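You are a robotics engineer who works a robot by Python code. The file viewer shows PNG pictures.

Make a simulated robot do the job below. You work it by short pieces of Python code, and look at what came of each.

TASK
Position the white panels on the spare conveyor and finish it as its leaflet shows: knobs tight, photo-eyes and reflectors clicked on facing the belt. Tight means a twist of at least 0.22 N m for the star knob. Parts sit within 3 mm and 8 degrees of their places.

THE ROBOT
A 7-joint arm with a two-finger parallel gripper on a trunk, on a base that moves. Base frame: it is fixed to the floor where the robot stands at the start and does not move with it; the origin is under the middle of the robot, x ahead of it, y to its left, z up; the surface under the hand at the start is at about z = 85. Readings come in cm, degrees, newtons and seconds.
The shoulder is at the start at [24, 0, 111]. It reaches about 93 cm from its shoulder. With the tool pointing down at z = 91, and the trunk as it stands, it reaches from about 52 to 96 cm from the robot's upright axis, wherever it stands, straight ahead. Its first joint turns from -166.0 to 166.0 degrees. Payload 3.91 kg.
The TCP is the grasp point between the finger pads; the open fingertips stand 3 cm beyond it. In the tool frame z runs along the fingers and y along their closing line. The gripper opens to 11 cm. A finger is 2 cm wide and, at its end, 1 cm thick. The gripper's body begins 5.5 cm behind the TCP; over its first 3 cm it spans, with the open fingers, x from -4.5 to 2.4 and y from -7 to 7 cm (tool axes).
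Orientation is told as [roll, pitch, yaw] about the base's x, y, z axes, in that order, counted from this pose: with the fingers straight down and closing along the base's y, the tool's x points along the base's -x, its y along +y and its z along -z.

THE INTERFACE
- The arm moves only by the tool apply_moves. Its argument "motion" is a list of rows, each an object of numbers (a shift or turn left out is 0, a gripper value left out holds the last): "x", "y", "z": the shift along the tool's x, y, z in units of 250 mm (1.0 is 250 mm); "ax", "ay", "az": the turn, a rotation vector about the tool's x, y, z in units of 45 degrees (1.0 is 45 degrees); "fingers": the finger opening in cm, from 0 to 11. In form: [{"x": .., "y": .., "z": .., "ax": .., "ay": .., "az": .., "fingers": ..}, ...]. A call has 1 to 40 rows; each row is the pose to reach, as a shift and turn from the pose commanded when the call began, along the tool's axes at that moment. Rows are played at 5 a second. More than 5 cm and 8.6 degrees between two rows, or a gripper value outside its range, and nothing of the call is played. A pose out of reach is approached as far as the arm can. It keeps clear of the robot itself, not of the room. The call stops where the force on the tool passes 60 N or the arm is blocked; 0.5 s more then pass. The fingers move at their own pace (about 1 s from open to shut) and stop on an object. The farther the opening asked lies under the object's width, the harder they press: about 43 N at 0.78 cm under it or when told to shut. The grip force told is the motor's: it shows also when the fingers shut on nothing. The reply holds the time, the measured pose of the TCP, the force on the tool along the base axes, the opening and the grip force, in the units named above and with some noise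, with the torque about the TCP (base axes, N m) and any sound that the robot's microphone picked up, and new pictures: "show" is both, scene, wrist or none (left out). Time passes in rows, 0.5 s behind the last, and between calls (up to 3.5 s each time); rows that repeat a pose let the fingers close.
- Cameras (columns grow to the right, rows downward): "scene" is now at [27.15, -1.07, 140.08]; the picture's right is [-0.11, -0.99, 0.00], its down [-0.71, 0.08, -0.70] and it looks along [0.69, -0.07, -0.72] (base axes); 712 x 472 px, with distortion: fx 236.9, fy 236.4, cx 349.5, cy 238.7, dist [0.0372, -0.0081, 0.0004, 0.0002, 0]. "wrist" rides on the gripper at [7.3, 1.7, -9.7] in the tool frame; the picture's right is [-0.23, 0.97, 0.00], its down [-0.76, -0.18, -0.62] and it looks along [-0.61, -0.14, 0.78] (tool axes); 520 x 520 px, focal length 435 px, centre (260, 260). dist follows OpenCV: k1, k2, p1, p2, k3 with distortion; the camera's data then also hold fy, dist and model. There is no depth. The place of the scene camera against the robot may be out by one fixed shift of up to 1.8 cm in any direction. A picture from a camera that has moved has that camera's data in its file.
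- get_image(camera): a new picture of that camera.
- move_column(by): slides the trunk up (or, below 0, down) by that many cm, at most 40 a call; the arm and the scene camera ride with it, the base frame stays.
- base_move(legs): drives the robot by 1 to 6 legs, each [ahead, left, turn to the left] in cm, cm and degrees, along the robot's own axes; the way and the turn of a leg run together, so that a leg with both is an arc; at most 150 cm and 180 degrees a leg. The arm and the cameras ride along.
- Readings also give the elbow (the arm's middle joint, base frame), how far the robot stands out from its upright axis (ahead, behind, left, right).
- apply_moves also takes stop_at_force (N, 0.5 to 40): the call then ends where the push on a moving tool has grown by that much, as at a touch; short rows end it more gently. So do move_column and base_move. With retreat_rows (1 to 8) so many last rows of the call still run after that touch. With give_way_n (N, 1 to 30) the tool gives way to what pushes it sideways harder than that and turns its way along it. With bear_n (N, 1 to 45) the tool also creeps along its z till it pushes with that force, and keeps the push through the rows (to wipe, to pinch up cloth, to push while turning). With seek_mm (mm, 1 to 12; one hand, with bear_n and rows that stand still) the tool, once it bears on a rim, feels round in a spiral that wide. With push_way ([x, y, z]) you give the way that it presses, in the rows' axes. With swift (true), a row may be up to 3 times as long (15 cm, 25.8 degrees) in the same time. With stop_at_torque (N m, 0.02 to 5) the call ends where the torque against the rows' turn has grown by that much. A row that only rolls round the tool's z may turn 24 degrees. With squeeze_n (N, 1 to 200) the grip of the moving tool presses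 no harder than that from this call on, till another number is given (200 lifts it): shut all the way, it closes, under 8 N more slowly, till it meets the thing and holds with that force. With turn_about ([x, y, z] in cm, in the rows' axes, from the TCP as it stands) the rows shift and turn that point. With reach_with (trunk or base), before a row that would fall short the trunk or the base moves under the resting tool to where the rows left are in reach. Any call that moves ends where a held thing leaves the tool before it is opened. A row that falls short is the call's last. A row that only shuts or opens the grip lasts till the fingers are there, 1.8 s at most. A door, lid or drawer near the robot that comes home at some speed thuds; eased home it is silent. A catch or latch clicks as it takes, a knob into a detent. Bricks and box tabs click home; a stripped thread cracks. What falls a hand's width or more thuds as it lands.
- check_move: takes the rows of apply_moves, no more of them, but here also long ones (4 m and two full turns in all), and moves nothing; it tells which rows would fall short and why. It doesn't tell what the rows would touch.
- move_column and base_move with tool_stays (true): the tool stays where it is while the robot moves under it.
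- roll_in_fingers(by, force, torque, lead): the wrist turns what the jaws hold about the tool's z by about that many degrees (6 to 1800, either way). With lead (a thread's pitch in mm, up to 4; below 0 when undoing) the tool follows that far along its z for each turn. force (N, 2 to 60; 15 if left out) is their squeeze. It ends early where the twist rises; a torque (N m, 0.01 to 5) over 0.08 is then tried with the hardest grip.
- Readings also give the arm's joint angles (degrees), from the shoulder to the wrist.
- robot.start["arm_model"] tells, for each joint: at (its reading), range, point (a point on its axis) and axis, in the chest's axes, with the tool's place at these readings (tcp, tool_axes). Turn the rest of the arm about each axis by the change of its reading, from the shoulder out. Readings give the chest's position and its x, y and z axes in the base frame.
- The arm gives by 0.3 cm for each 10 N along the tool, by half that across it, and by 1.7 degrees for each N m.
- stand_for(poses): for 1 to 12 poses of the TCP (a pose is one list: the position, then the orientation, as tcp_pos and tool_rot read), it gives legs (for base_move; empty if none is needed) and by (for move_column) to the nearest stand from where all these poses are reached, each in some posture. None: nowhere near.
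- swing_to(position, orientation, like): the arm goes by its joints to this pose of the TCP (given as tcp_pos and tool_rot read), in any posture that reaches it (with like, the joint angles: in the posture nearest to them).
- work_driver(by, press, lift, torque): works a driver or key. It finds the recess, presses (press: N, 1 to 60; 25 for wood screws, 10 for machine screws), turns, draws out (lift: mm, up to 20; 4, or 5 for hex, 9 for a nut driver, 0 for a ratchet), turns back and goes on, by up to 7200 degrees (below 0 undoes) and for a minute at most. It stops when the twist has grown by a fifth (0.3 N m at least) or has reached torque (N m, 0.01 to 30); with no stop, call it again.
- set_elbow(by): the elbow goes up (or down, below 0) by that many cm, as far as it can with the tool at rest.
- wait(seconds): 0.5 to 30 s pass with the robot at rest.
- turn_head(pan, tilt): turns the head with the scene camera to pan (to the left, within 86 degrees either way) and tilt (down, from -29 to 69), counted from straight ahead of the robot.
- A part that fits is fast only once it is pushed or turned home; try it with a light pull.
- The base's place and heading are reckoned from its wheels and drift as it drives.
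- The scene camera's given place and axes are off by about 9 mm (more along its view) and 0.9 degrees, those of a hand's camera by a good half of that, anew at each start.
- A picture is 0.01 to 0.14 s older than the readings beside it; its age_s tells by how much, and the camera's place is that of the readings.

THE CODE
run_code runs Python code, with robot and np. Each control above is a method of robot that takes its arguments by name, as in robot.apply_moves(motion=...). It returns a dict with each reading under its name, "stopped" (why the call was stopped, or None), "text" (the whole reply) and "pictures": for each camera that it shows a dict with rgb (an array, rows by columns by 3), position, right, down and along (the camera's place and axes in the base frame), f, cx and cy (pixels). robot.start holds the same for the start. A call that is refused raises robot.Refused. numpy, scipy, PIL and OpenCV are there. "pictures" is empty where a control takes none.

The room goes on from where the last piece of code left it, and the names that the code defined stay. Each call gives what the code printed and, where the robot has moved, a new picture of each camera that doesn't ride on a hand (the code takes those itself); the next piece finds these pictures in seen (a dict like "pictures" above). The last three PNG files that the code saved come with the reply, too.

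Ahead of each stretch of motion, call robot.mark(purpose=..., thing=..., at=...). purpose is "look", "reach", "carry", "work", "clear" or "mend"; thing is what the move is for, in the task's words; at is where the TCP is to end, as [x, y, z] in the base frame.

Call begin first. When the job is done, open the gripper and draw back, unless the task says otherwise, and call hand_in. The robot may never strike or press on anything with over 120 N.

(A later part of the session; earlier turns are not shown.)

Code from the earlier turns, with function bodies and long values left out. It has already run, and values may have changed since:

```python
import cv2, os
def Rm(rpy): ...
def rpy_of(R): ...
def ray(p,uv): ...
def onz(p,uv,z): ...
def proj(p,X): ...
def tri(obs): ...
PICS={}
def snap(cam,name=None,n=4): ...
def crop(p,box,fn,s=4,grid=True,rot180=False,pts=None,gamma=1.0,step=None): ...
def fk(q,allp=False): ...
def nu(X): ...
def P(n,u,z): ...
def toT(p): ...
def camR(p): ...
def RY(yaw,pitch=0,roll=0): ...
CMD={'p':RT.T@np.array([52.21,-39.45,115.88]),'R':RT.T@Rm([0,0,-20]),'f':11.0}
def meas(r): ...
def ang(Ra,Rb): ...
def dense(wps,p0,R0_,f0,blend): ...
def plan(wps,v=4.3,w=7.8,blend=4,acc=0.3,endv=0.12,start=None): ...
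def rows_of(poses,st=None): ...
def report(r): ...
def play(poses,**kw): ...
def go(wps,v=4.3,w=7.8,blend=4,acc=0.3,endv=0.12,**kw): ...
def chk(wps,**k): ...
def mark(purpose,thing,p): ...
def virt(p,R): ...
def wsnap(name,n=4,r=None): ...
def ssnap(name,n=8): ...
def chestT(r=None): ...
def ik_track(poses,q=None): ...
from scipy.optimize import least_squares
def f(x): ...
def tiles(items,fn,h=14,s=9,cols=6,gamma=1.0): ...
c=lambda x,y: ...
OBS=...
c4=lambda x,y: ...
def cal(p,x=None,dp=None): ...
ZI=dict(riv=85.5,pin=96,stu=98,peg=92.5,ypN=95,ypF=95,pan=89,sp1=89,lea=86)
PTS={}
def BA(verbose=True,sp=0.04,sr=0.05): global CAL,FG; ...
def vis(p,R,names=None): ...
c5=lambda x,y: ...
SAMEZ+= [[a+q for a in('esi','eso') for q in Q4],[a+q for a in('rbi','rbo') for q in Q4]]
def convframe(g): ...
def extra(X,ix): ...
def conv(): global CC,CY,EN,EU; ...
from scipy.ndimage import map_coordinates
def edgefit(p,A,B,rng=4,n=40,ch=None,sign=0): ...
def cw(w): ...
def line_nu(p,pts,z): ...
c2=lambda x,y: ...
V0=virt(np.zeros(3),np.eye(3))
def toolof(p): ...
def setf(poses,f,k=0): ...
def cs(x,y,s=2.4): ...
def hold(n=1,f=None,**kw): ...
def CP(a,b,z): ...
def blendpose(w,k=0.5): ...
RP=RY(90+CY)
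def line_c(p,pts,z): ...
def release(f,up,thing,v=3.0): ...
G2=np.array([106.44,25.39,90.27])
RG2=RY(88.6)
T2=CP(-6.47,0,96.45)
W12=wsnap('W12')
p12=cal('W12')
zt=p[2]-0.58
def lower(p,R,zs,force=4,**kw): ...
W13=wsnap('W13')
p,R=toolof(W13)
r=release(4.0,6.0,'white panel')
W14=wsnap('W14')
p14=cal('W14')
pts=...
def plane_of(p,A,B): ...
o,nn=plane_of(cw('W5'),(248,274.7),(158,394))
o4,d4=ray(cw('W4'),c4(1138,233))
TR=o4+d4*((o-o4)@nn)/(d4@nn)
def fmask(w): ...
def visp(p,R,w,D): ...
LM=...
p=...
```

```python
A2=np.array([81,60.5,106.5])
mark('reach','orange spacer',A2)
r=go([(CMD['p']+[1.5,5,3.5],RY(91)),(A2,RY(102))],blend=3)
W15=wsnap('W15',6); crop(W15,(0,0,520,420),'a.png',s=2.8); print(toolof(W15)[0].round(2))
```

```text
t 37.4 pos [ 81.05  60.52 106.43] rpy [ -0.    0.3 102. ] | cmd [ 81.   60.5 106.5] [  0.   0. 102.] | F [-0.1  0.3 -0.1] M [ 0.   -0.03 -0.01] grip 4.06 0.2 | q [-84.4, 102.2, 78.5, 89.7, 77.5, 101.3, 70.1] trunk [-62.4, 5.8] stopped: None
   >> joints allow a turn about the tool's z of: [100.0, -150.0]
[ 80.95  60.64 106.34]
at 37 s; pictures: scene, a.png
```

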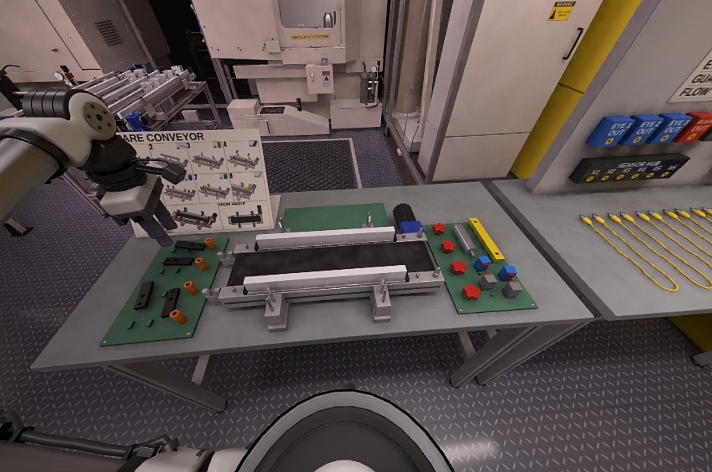

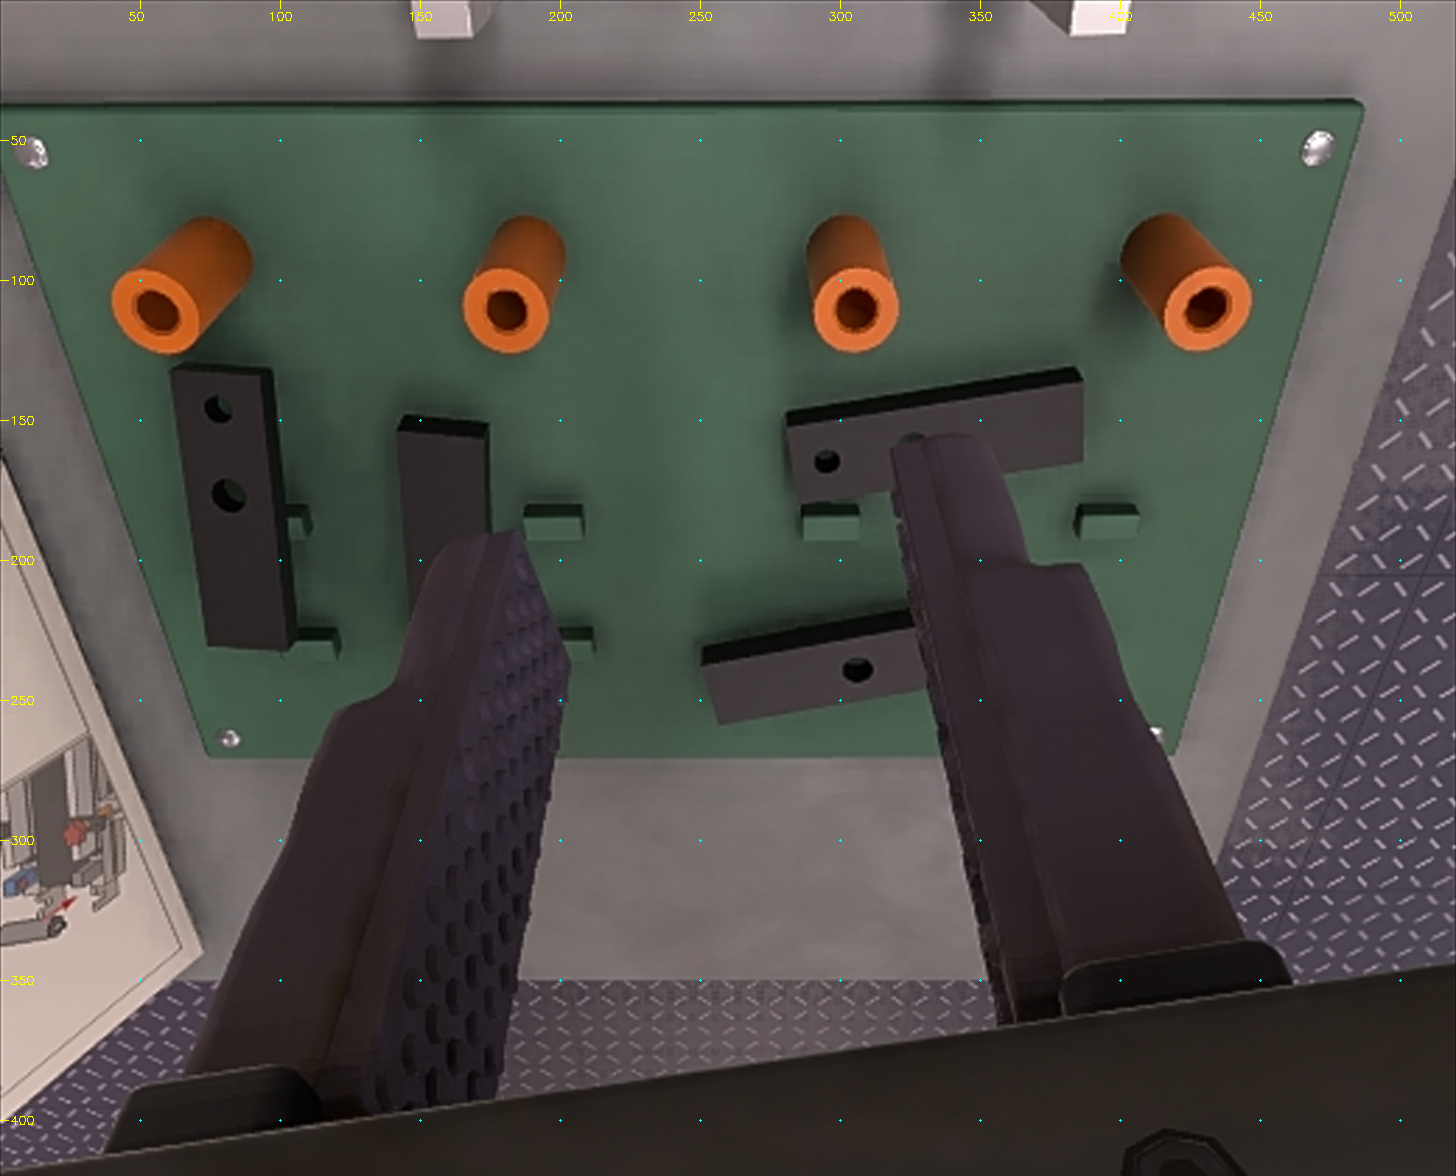

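```python
def circfit(p,c0,r0,ch=None,sign=0,rng=3,arc=None,n=48,it=2,fixr=None,ret=False):
    g=p['rgb'].astype(float); g=g.mean(2) if ch is None else g@np.array(ch,float)
    c=np.array(c0,float); r=r0; o=np.arange(-rng,rng+.01,0.1)
    th=np.linspace(0,2*np.pi,n,endpoint=False) if arc is None else np.concatenate([np.radians(np.linspace(a,b,max(3,int(n*abs(b-a)/360)))) for a,b in np.reshape(arc,(-1,2))])
    for _ in range(it):
        E=[];D=np.stack([np.cos(th),np.sin(th),0*th],1)
        A=proj(p,c+r*D); Tn=proj(p,c+r*np.stack([np.cos(th+.01),np.sin(th+.01),0*th],1))-A; B=proj(p,c+1.05*r*D)-A
        for a,t,b in zip(A,Tn,B):
            nn=np.array([-t[1],t[0]]); nn/=np.linalg.norm(nn); nn*=np.sign(nn@b)
            pr=map_coordinates(g,[a[1]+o*nn[1],a[0]+o*nn[0]],order=1,mode='nearest')
            gr=np.gradient(np.convolve(np.pad(pr,5,'edge'),np.ones(11)/11,'valid')); gr=np.abs(gr) if sign==0 else gr*sign
            i=gr.argmax(); m=np.abs(o-o[i])<1.2; w=np.clip(gr[m]-0.4*gr[i],0,None)
            if w.sum()>0: E.append(a+nn*(o[m]*w).sum()/w.sum())
        X=np.array([onz(p,e,c[2]) for e in E])[:,:2]
        so=least_squares(lambda x:np.linalg.norm(X-x[:2],axis=1)-(fixr or x[2]),[c[0],c[1],r],loss='cauchy',f_scale=0.015)
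        c[:2]=so.x[:2]; r=fixr or so.x[2]
    out=(c.copy(),r,np.median(np.abs(so.fun)))
    return out+(np.array(E),) if ret else out
def ring(c,r,n=16): 
    th=np.linspace(0,2*np.pi,n,endpoint=False); return np.array(c)+r*np.stack([np.cos(th),np.sin(th),0*th],1)
p15=cal('W15'); OBS['W15']=dict(rivLfr=c5(30,152),rivLnr=c5(1317,148),rivLfl=c5(228,738))
SAMEZ[0]+=['rivLnr','rivLfl']; SAMEZ.append(['sp1','sp2','sp3','sp4'])
for n,xy in dict(sp1=(157,311),sp2=(506,310),sp3=(856,309),sp4=(1207,308)).items():
    c0=onz(p15,c5(*xy),89.6); c_,r_,e=circfit(p15,c0,0.9,ch=(1,0.5,-1),sign=-1); ci,ri,ei=circfit(p15,c0,0.48,ch=(1,0.5,-1),sign=1)
    print(n,c_.round(2),round(r_,3),round(e,3),ci.round(2),round(ri,3)); OBS['W15'][n]=tuple(proj(p15,c_)[0])
p3=cw('W3'); c_,r_,e=circfit(p3,onz(p3,(471,300.2),89.6),0.9,ch=(1,0.5,-1),sign=-1); print(c_,r_,e); OBS['W3']['sp1']=tuple(proj(p3,c_)[0])
PTS.pop('sp1')
for n in('sp1','sp2','sp3','sp4'): ZI[n]=89.6
tiles([(n,'W15',uv) for n,uv in OBS['W15'].items()],'a.png',h=18,cols=4)
BA(False,sp=0.06); conv()
for n in('sp1','sp2','sp3','sp4','rivLfr','rivLnr','rivLfl'): print(n,PTS[n].round(2))
for w,n in(('W2','studNR'),('W3','studNL'),('W5','studFL')): print(n,circfit(cw(w),PTS[n],0.3,rng=1.5))
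```

```text
sp1 [93.23 62.49 89.6 ] 0.904 0.004 [93.19 62.46 89.6 ] 0.44
sp2 [85.72 62.63 89.6 ] 0.907 0.005 [85.7  62.61 89.6 ] 0.433
sp3 [78.23 62.78 89.6 ] 0.905 0.004 [78.23 62.75 89.6 ] 0.436
sp4 [70.73 62.92 89.6 ] 0.905 0.005 [70.76 62.89 89.6 ] 0.424
[93.28501668 62.39742324 89.6       ] 0.91477099237311 0.009673284813845051
CAL [-0.23  0.13  0.55 -0.33 -0.29  0.22] +- [0.07 0.04 0.12 0.1  0.09 0.07] finger [1.  5.6 2.9] cost 21.4
fing [[-0.8, -0.4], [0.5, 0.9], [0.0, 0.7], [-0.9, -1.0]]
W1 dp [-0.   -0.02 -0.01 -0.01  0.01 -0.03] {}
W2 dp [ 0.06  0.02  0.03  0.01 -0.02  0.04] {}
W3 dp [ 0.01  0.02  0.06 -0.   -0.02 -0.04] {}
W4 dp [ 0.01  0.05 -0.02  0.01  0.01  0.02] {}
W5 dp [-0.1  -0.04 -0.04 -0.01  0.    0.03] {}
W15 dp [ 0.   -0.02 -0.01 -0.01  0.   -0.  ] {}
conv [79.33 28.43  0.  ] yaw -1.41
stud [(-9.96, -12.05), (-9.96, 12.05), (9.96, -12.08), (9.97, 12.08)] 97.91
pin [(-12.17, -12.04), (-12.16, 12.05), (12.16, -12.07), (12.17, 12.07)] 97.03
peg [(-6.6, -21.23), (-6.61, 21.24), (6.61, -21.22), (6.58, 21.25)] 93.44
esi [(-5.14, -18.3), (-5.12, 18.27), (5.15, -18.29), (5.13, 18.28)] 93.23
eso [(-7.82, -18.3), (-7.82, 18.29), (7.82, -18.29), (7.84, 18.29)] 93.24
rbi [(-5.23, -18.04), (-5.24, 18.04), (5.23, -18.03), (5.22, 18.02)] 92.72
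rbo [(-7.73, -18.0), (-7.73, 18.01), (7.72, -18.03), (7.71, 18.03)] 92.72
sp1 [93.23 62.41 89.6 ]
sp2 [85.73 62.56 89.6 ]
sp3 [78.23 62.71 89.6 ]
sp4 [70.74 62.86 89.6 ]
rivLfr [96.75 60.05 85.82]
rivLnr [67.62 60.63 85.82]
rivLfl [97.1  77.21 85.82]
studNR (array([69.08762159, 16.63836113, 97.90610512]), 0.2991838988471459, 0.004280882338527275)
studNL (array([69.69190965, 40.70055512, 97.90721552]), 0.31089731304042323, 0.01024137471696343)
studFL (array([89.6068026 , 40.27707335, 97.90718179]), 0.30710866302578904, 0.005781418268052951)
at 37 s; pictures: a.png
```

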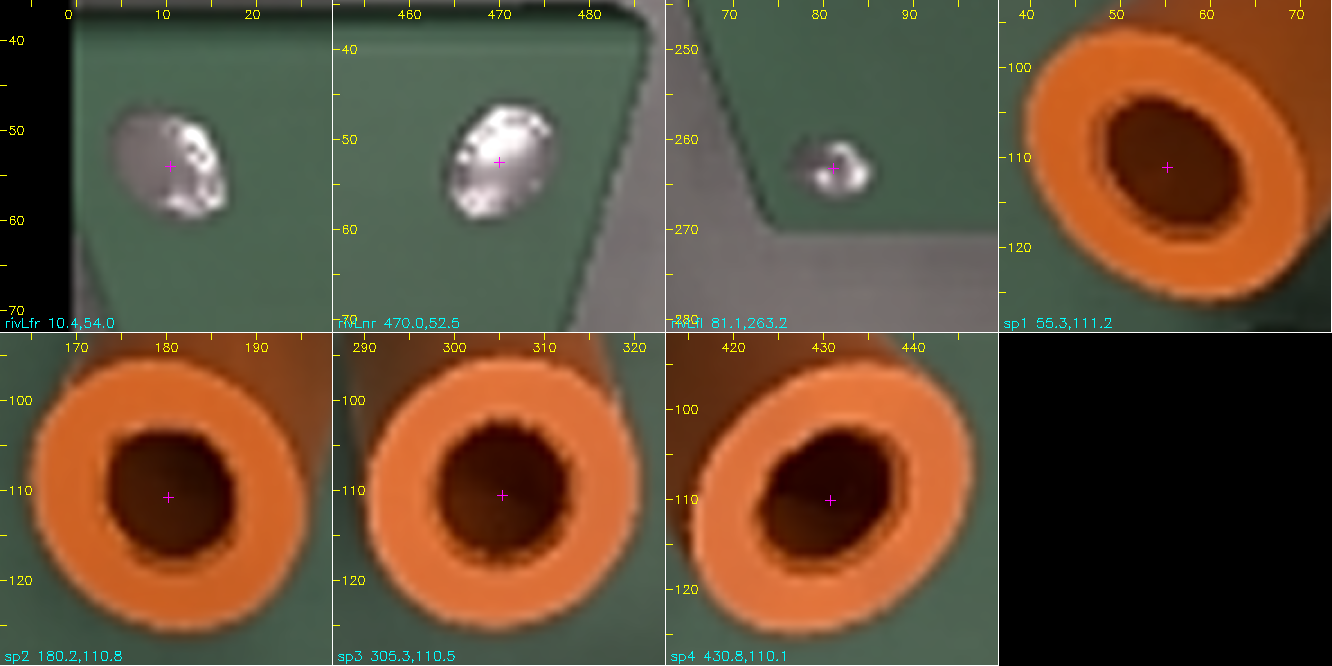

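```python
R180=RY(180+CY)
Gs=np.r_[PTS['sp3'][:2],90.3]
chk([(Gs+[0,0,6],R180),(Gs,R180)])
mark('reach','orange spacer',Gs)
r=go([(Gs+[0,0,6],R180),(Gs,R180)],v=3,blend=2)
W16=wsnap('W16'); p16=cal('W16'); print(toolof(W16)[0].round(2),rpy_of(toolof(W16)[1]).round(2))
crop(W16,(0,0,520,420),'a.png',s=2.4,pts=np.vstack([proj(p16,ring(PTS[n],0.9)) for n in('sp3','sp4')]))
```

```text
15 rows: every row is in reach
t 40.7 pos [78.29 62.78 90.25] rpy [  0.1  -0.1 178.6] | cmd [78.23 62.71 90.3 ] [  0.    0.  178.6] | F [-0.3 -0.1 -0.6] M [-0.    0.03  0.  ] grip 4.06 0.1 | q [-90.2, 94.6, 94.2, 97.0, 85.8, 85.4, -5.1] trunk [-62.4, 5.8] stopped: None
   >> joints allow a turn about the tool's z of: [170.0, -170.0]
[78.14 62.69 90.2 ] [  0.08  -0.14 178.47]
at 41 s; pictures: scene, a.png
```

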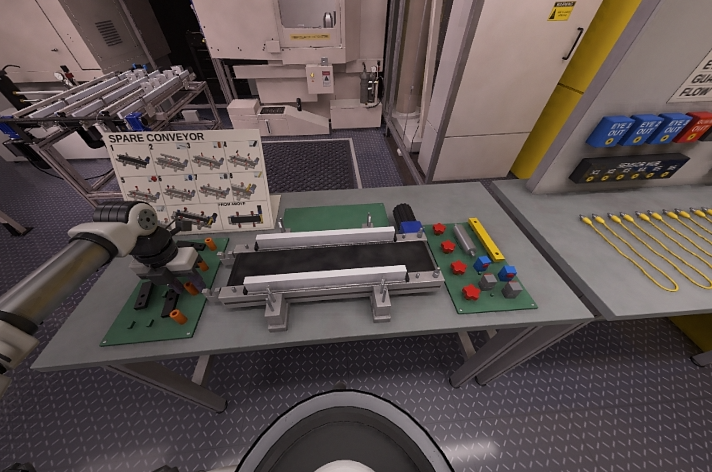

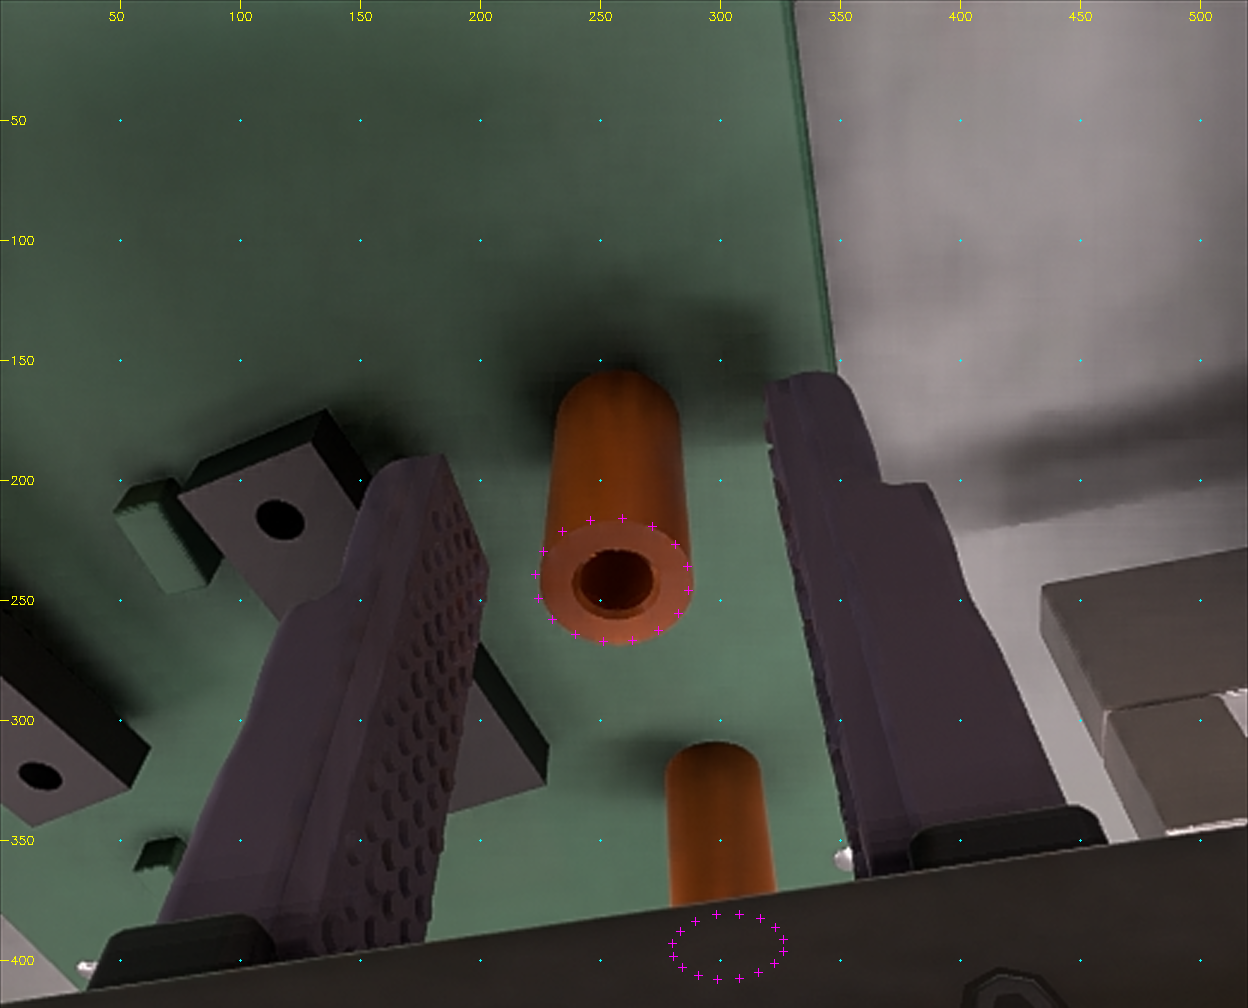

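```python
ORG=(1,0.0,-1)
def intool(p):
    "camera of picture p, expressed in an upright frame at the TCP (x,y,z = bench axes at yaw 0)"
    v=cal(virt(np.zeros(3),RY(0))); v['rgb']=p['rgb']; return v
def sp_inhand(p,dz):
    v=intool(p); t=circfit(v,[0,0,dz],0.9,ch=(1,0.3,-0.5),sign=-1,arc=(-60,60),fixr=0.9,rng=5,it=3)
    h=circfit(v,[t[0][0],t[0][1],dz],0.5,ch=(1,1,0),sign=1,rng=3,it=2)
    b=circfit(v,[t[0][0],t[0][1],dz-3.65],0.9,ch=(1,-1,0),sign=-1,arc=(125,250),fixr=0.9,rng=5,it=3)
    return t,h,b
print('before',sp_inhand(W16,89.6-90.25))
r=hold(1,0.0); assert 1.5<r['grip_width']<1.95
def ST(q): return PTS['stud'+q].copy()
H=np.r_[ST('NR')[:2],104.9]
mark('carry','orange spacer',np.r_[H[:2],96.4])
r=go([(np.r_[Gs[:2]+[-0.3,-1],104.9],R180),(H,R180)],blend=6)
W17=wsnap('W17'); p17=cal('W17'); print(toolof(W17)[0].round(2),rpy_of(toolof(W17)[1]).round(2))
print('held',sp_inhand(W17,89.6-90.25))
crop(W17,(0,0,520,420),'a.png',s=2.4,pts=np.vstack([proj(p17,ring(PTS[n],0.3,8)) for n in('studNR','pinNR')]))
crop(W17,(200,40,330,280),'b.png',s=5,pts=np.vstack([proj(p17,ring(PTS[n],0.3,8)) for n in('studNR','pinNR')]))
```

```text
before ((array([ 0.0065312 ,  0.01414648, -0.65      ]), 0.9, 0.006984417785812436), (array([-0.00454903,  0.00416039, -0.65      ]), 0.5138369727131665, 0.006060928629552487), (array([-0.10004212,  0.02833304, -4.3       ]), 0.9, 0.007327000397047478))
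t 41.4 pos [78.29 62.78 90.23] rpy [  0.1  -0.1 178.6] | cmd [78.23 62.71 90.3 ] [  0.    0.  178.6] | F [ 0.1 -0.7 -0.2] M [-0.    0.01  0.02] grip 1.69 42.7 | q [-90.2, 94.6, 94.2, 97.1, 85.9, 85.3, -5.1] trunk [-62.4, 5.8] stopped: None
   >> mean force: [-0.35, 0.01, 0.19]
   >> joints allow a turn about the tool's z of: [170.0, -170.0]
t 45.3 pos [ 69.21  16.64 104.89] rpy [  0.1  -0.1 178.5] | cmd [ 69.07  16.63 104.9 ] [  0.    0.  178.6] | F [-0.1  0.6  0.7] M [-0.02 -0.02  0.02] grip 1.69 43.3 | q [-51.9, 107.4, 70.6, 132.7, 64.2, 91.7, -82.7] trunk [-62.4, 5.8] stopped: None
   >> joints allow a turn about the tool's z of: [260.0, -90.0]
[ 69.23  16.73 104.82] [  0.07  -0.09 178.5 ]
held ((array([ 0.01519446, -0.01730623, -0.65      ]), 0.9, 0.027070110155806515), (array([ 0.02302151, -0.00088734, -0.65      ]), 0.5050573743092104, 0.009557694805287481), (array([-0.08177305,  0.01341337, -4.3       ]), 0.9, 0.0020916234339405926))
at 45 s; pictures: scene, a.png, b.png
```

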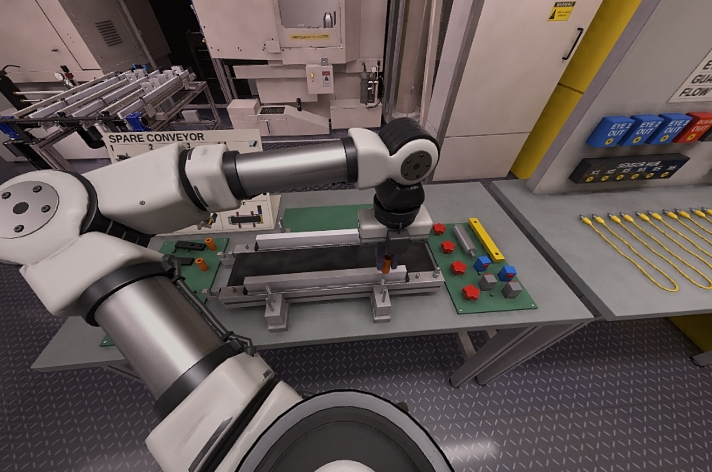

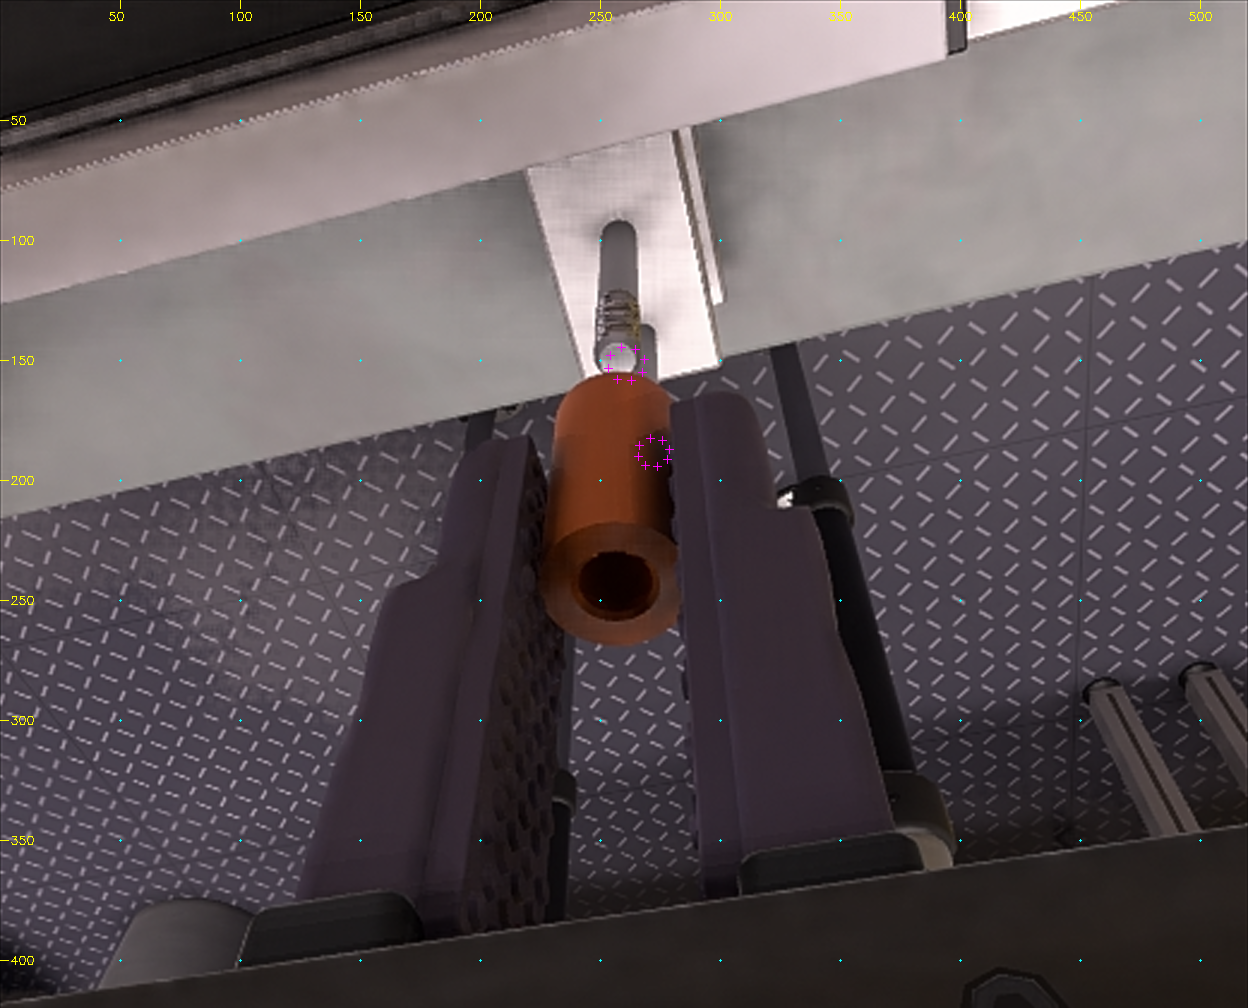

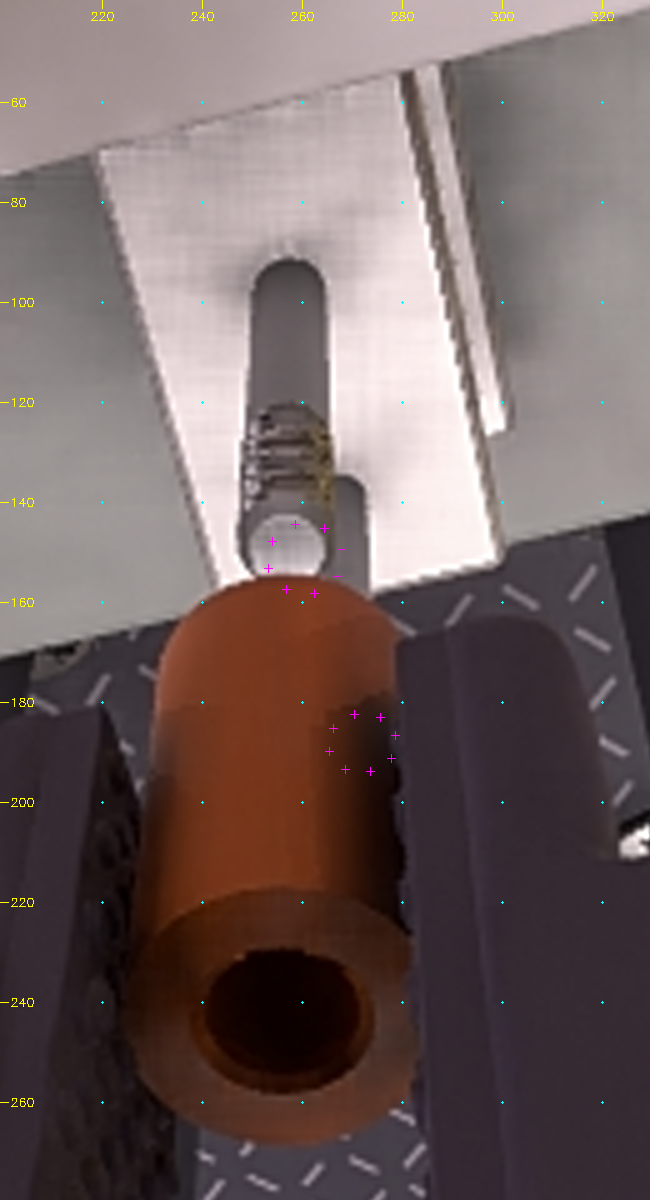

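```python
def zest(p):
    zs=[toolof(p)[0][2],p['meas'][0][2],p['cmd'][0][2]]; return np.mean(zs)
def stud_intool(p,ztop=97.91,arc=(100,280),r=0.31):
    v=intool(p); dz=ztop-zest(p); best=None
    for dx in(-0.2,0,0.2):
        for dy in(-0.2,0,0.2):
            c_,r_,e,E=circfit(v,[dx,dy,dz],r,sign=-1,rng=3,arc=arc,fixr=r,it=3,n=60,ret=True)
            X=np.array([onz(v,q,dz) for q in E]); sc=np.mean(np.minimum(np.abs(np.linalg.norm(X[:,:2]-c_[:2],axis=1)-r),0.04))
            if best is None or sc<best[0]: best=(sc,c_,E)
    return best[1],best[0],v
cS,e,v=stud_intool(W17,arc=(70,300)); print(cS,e)
crop(W17,(230,125,290,175),'a.png',s=12,pts=proj(v,ring(cS,0.31,12)))
```

```text
[ 0.06879311 -0.03800433 -6.95981952] 0.010799710937023543
at 45 s; pictures: a.png
```

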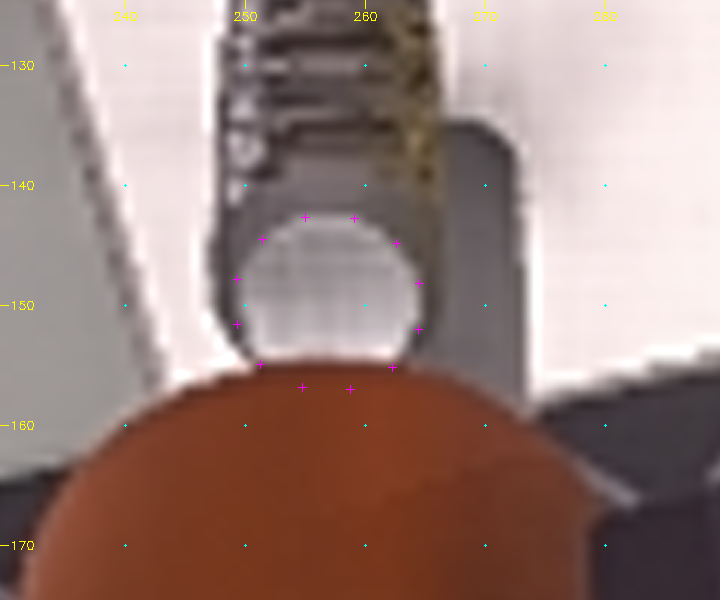

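```python
def up2b(d,R=None):
    R=CMD['R'] if R is None else R; y=np.radians(rpy_of(R)[2]); return np.array([d[0]*np.cos(y)-d[1]*np.sin(y),d[0]*np.sin(y)+d[1]*np.cos(y),0])
def descend(xy,zend,force,R=None,step=0.5,slow=0.5,**kw):
    R=CMD['R'] if R is None else R; z=CMD['p'][2]; zs=[]
    while z>zend+1e-6:
        z=max(zend,z-(step if z-zend>slow+0.2 else 0.22)); zs.append(z)
    r=lower(xy,R,zs,force,**kw)
    if r['stopped']: CMD['p'][:2]=xy[:2]
    return r
xy=CMD['p']+up2b(cS-np.array([0.02,0,0]))
r=descend(xy,96.25,7)
W18=wsnap('W18'); print(toolof(W18)[0].round(2)); crop(W18,(100,0,420,380),'a.png',s=2.6)
```

```text
t 49.3 pos [68.99 16.69 96.41] rpy [  0.1   0.  178.6] | cmd [69.03 16.67 96.25] [  0.    0.  178.6] | F [0.8 0.1 8. ] M [ 0.03 -0.03  0.01] grip 1.69 42.7 | q [-51.1, 103.2, 83.6, 137.6, 76.3, 84.5, -85.1] trunk [-62.4, 5.8] stopped: None
   >> joints allow a turn about the tool's z of: [260.0, -90.0]
[69.03 16.71 96.37]
at 49 s; pictures: scene, a.png
```

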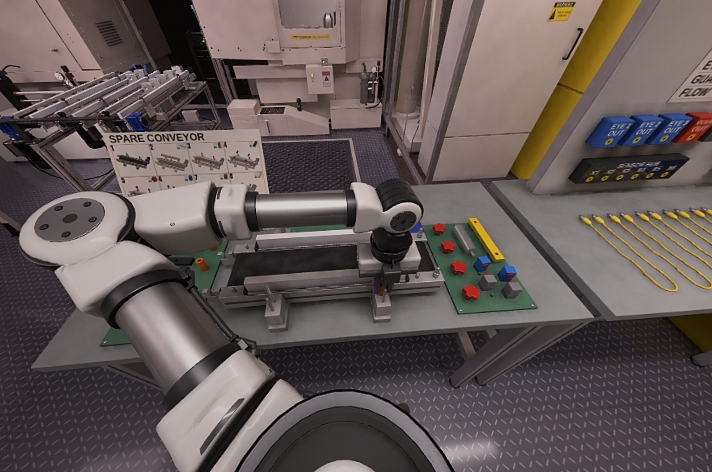

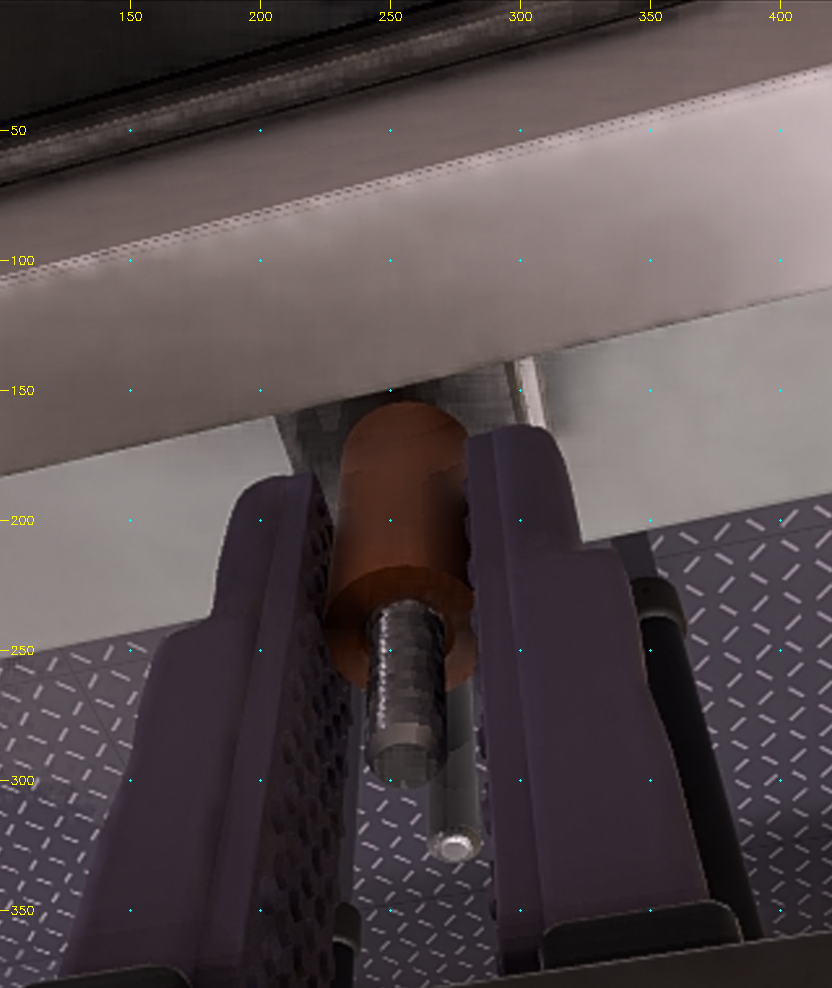

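```python
def pick_spacer(n,q,R=R180,tag=''):
    G=np.r_[PTS[n][:2],90.3]; mark('reach','orange spacer',G)
    go([(np.r_[G[:2],102.6],R),(G,R)],blend=6)
    Wa=wsnap('Wp'+n); t,h,b=sp_inhand(Wa,89.6-zest(Wa)); print('before',t[0].round(2),h[0].round(2),toolof(Wa)[0].round(2))
    assert np.abs(h[0][:2]).max()<0.35
    r=hold(1,0.0); assert 1.5<r['grip_width']<1.95
    H=np.r_[ST(q)[:2],105.0]; mark('carry','orange spacer',np.r_[H[:2],96.45])
    go([(np.r_[G[:2]+[-0.2,-0.7],105.0],R),(H,R180)],blend=6)
    Wb=wsnap('Wh'+n); t,h,b=sp_inhand(Wb,89.6-zest(Wa)); cS,e,v=stud_intool(Wb,arc=(70,300))
    print('held',t[0].round(2),h[0].round(2),b[0].round(2),'stud',cS.round(2),round(e,3),toolof(Wb)[0].round(2))
    crop(Wb,(190,60,330,280),'a.png',s=5,pts=np.vstack([proj(v,ring(cS,0.31,12)),proj(v,ring(h[0],0.5,12))]))
    return cS-h[0]
r=release(3.8,6.3,'orange spacer')
off=pick_spacer('sp4','NL'); print(off)
```

```text
t 51.6 pos [ 69.08  16.71 102.6 ] rpy [  0.   -0.1 178.5] | cmd [ 69.03  16.67 102.55] [  0.    0.  178.6] | F [-1.1  0.4 -0.5] M [-0.01 -0.    0.01] grip 3.78 0.0 | q [-52.2, 107.0, 73.9, 134.7, 66.7, 89.0, -83.2] trunk [-62.4, 5.8] stopped: None
   >> joints allow a turn about the tool's z of: [260.0, -90.0]
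t 55.3 pos [70.7  62.83 90.24] rpy [  0.1  -0.1 178.5] | cmd [70.74 62.86 90.3 ] [  0.    0.  178.6] | F [ 0.2 -0.3 -0.2] M [-0.    0.01 -0.01] grip 3.78 0.0 | q [-102.3, 89.3, 89.7, 108.5, 90.5, 90.6, -4.8] trunk [-62.4, 5.8] stopped: None
   >> joints allow a turn about the tool's z of: [170.0, -170.0]
before [ 0.03 -0.01 -0.63] [-0.01 -0.01 -0.63] [70.74 62.89 90.14]
t 56.1 pos [70.7  62.83 90.24] rpy [  0.1  -0.1 178.5] | cmd [70.74 62.86 90.3 ] [  0.    0.  178.6] | F [-0.3 -0.4 -0.2] M [-0.02  0.    0.  ] grip 1.65 43.4 | q [-102.3, 89.3, 89.7, 108.5, 90.5, 90.6, -4.8] trunk [-62.4, 5.8] stopped: None
   >> mean force: [-0.04, 0.16, 0.04]
   >> joints allow a turn about the tool's z of: [170.0, -170.0]
t 58.7 pos [ 69.73  40.69 104.99] rpy [  0.   -0.1 178.5] | cmd [ 69.67  40.72 105.  ] [  0.    0.  178.6] | F [-0.9  0.2 -0.7] M [ 0.   -0.03 -0.03] grip 1.65 43.0 | q [-92.8, 105.9, 71.4, 130.3, 65.8, 93.3, -39.4] trunk [-62.4, 5.8] stopped: None
   >> joints allow a turn about the tool's z of: [220.0, -30.0]
held [ 0.   -0.04 -0.63] [ 0.   -0.01 -0.63] [-0.11  0.02 -4.28] stud [-0.03  0.07 -7.06] 0.009 [ 69.67  40.63 104.91]
[-0.03228385  0.07946811 -6.43035534]
at 59 s; pictures: scene, a.png
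```

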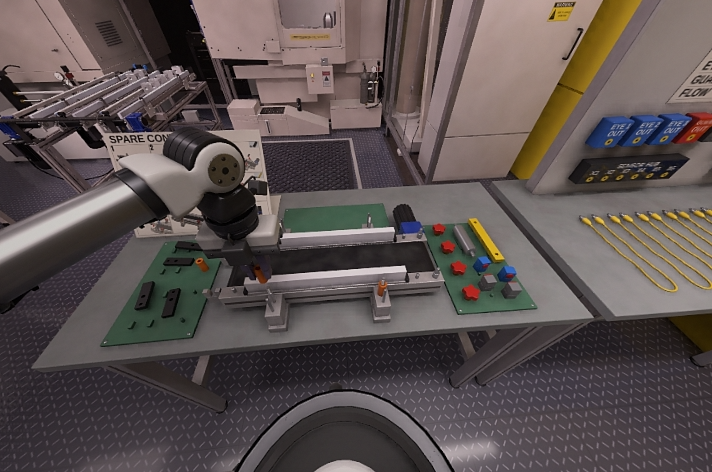

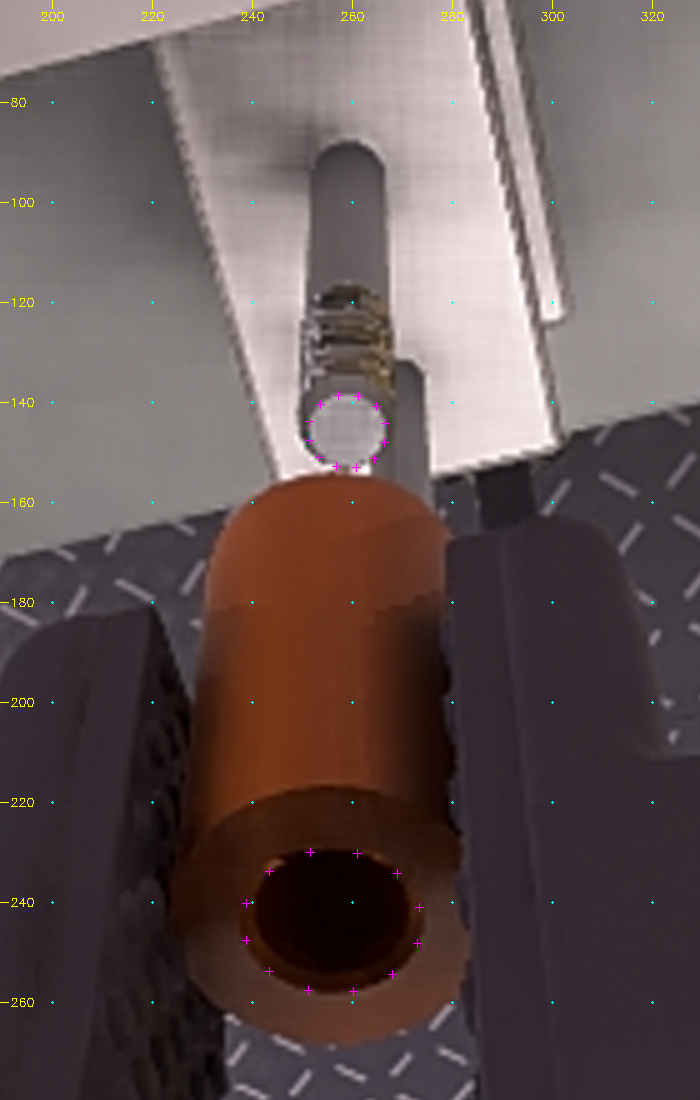

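```python
def seat_spacer(off):
    r=descend(CMD['p']+up2b(off),96.33,7)
    z=meas(r)[0][2]; assert z<96.8,'not seated'
    release(3.8,102.6-CMD['p'][2],'orange spacer')
seat_spacer(off)
off=pick_spacer('sp2','FR'); print(off)
```

```text
t 62.9 pos [69.68 40.68 96.47] rpy [  0.1  -0.1 178.5] | cmd [69.7  40.64 96.33] [  0.    0.  178.6] | F [ 0.5 -0.3  3.8] M [-0.04  0.02  0.03] grip 1.65 43.4 | q [-92.1, 101.1, 83.8, 134.9, 77.6, 86.5, -41.6] trunk [-62.4, 5.8] stopped: None
   >> joints allow a turn about the tool's z of: [210.0, -110.0]
t 65.2 pos [ 69.7   40.88 102.6 ] rpy [  0.1  -0.1 178.6] | cmd [ 69.7   40.64 102.6 ] [  0.    0.  178.6] | F [ 0.2 -0.2 -0.1] M [-0.   -0.02 -0.01] grip 3.8 0.0 | q [-92.9, 104.9, 74.8, 132.1, 68.7, 91.0, -39.9] trunk [-62.5, 5.7] stopped: None
   >> joints allow a turn about the tool's z of: [220.0, -50.0]
t 67.9 pos [85.76 62.7  90.24] rpy [  0.1  -0.1 178.5] | cmd [85.73 62.56 90.3 ] [  0.    0.  178.6] | F [0.5 0.7 0.5] M [ 0.   -0.04 -0.04] grip 3.8 0.0 | q [-78.2, 93.1, 93.9, 82.6, 86.3, 86.7, -2.7] trunk [-62.5, 5.7] stopped: None
   >> joints allow a turn about the tool's z of: [170.0, -170.0]
before [-0.05  0.21 -0.66] [-0.05  0.19 -0.66] [85.69 62.69 90.24]
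t 68.9 pos [85.7  62.62 90.37] rpy [  0.3  -0.1 178.5] | cmd [85.73 62.56 90.3 ] [  0.    0.  178.6] | F [-0.2 -2.5  0. ] M [-0.1   0.02 -0.02] grip 1.68 42.7 | q [-78.2, 93.1, 93.9, 82.6, 86.2, 86.7, -2.7] trunk [-62.5, 5.7] stopped: None
   >> mean force: [-0.56, -1.1, 0.06]
   >> joints allow a turn about the tool's z of: [170.0, -170.0]
t 72.7 pos [ 89.07  16.16 104.79] rpy [  0.1   0.  178.7] | cmd [ 88.99  16.11 105.  ] [  0.    0.  178.6] | F [-0.   0.1  0.2] M [ 0.01  0.01 -0.01] grip 1.68 42.9 | q [-37.7, 109.3, 86.2, 96.0, 70.3, 91.6, -57.7] trunk [-62.5, 5.7] stopped: None
   >> joints allow a turn about the tool's z of: [230.0, -120.0]
held [-0.06 -0.01 -0.66] [-0.06 -0.01 -0.66] [-0.16  0.03 -4.31] stud [-0.08 -0.05 -6.99] 0.004 [ 89.    16.13 104.92]
[-0.01960454 -0.03459392 -6.33152056]
at 73 s; pictures: scene, a.png
```

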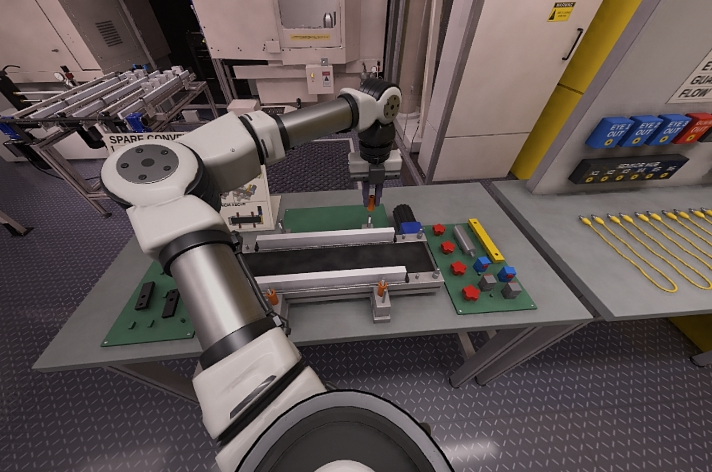

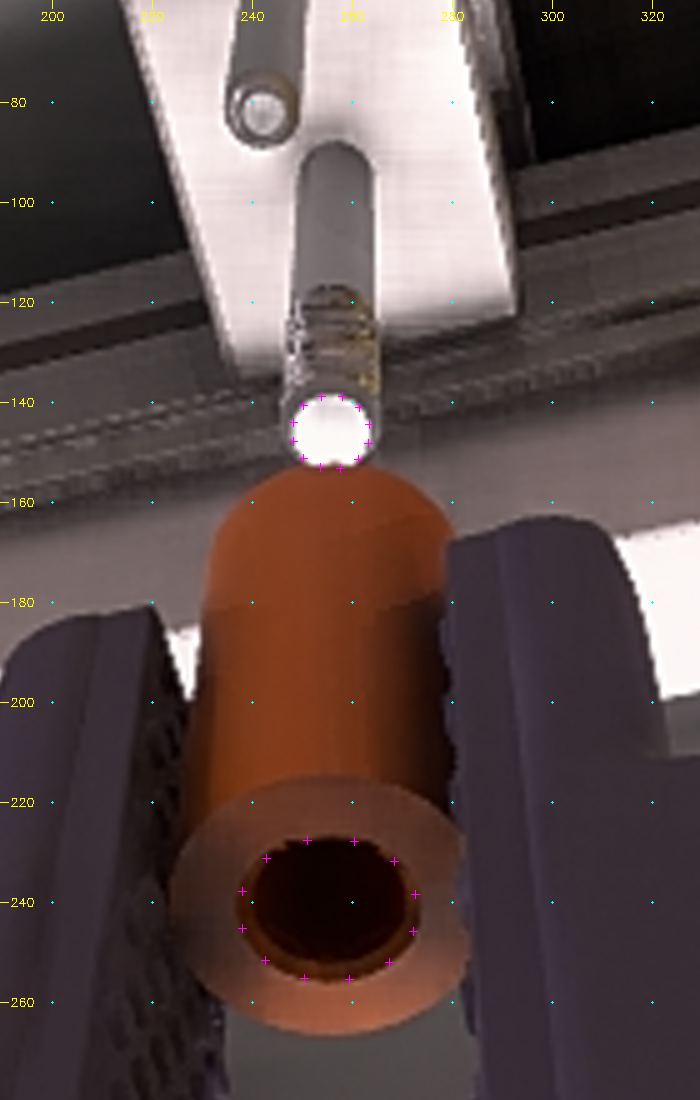

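```python
seat_spacer(off)
PTS['sp1']=PTS['sp1']+[0,-0.05,0]
off=pick_spacer('sp1','FL'); print(off)
crop(PICS['Wpsp1'],(0,0,520,420),'b.png',s=2.4,gamma=0.7)
```

```text
t 76.8 pos [89.03 16.37 96.44] rpy [  0.1   0.1 178.7] | cmd [89.01 16.14 96.33] [  0.    0.  178.6] | F [0.3 0.7 4.8] M [ 0.04 -0.01  0.  ] grip 1.68 43.0 | q [-37.8, 103.7, 93.1, 99.8, 76.9, 84.7, -59.6] trunk [-62.5, 5.7] stopped: None
   >> joints allow a turn about the tool's z of: [230.0, -120.0]
t 79.2 pos [ 89.02  16.37 102.55] rpy [  0.1   0.  178.7] | cmd [ 89.01  16.14 102.6 ] [  0.    0.  178.6] | F [ 1.2  0.1 -1.1] M [-0.02 -0.02  0.  ] grip 3.77 0.1 | q [-38.0, 107.9, 88.3, 97.4, 71.9, 89.3, -58.1] trunk [-62.6, 5.6] stopped: None
   >> joints allow a turn about the tool's z of: [230.0, -120.0]
t 83.0 pos [93.12 62.47 90.3 ] rpy [  0.    0.  178.6] | cmd [93.23 62.36 90.3 ] [  0.    0.  178.6] | F [ 0.6 -0.2  0.2] M [-0.   -0.02  0.02] grip 3.77 0.1 | q [-64.7, 93.6, 96.4, 64.4, 83.9, 86.0, 2.2] trunk [-62.6, 5.6] stopped: None
   >> joints allow a turn about the tool's z of: [170.0, -170.0]
before [-0.01  0.02 -0.72] [-0.01  0.01 -0.72] [93.25 62.38 90.35]
t 83.8 pos [93.13 62.46 90.27] rpy [  0.    0.  178.6] | cmd [93.23 62.36 90.3 ] [  0.    0.  178.6] | F [-0.   1.3  0.5] M [ 0.02 -0.    0.01] grip 1.67 42.6 | q [-64.7, 93.6, 96.4, 64.4, 83.9, 85.9, 2.2] trunk [-62.6, 5.6] stopped: None
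   >> mean force: [0.04, 0.09, 0.24]
   >> joints allow a turn about the tool's z of: [170.0, -170.0]
t 86.3 pos [ 89.6   40.31 105.03] rpy [  0.    0.  178.6] | cmd [ 89.6   40.26 105.  ] [  0.    0.  178.6] | F [ 0.  -0.1  0.3] M [-0.    0.01 -0.01] grip 1.67 43.2 | q [-63.2, 106.9, 84.9, 93.9, 72.7, 93.8, -30.5] trunk [-62.6, 5.6] stopped: None
   >> joints allow a turn about the tool's z of: [200.0, -140.0]
held [ 0.03 -0.03 -0.72] [ 0.02 -0.02 -0.72] [-0.1   0.01 -4.37] stud [-0.06  0.19 -7.08] 0.018 [ 89.6   40.33 104.95]
[-0.07924341  0.21119302 -6.36928693]
at 86 s; pictures: scene, a.png, b.png
```

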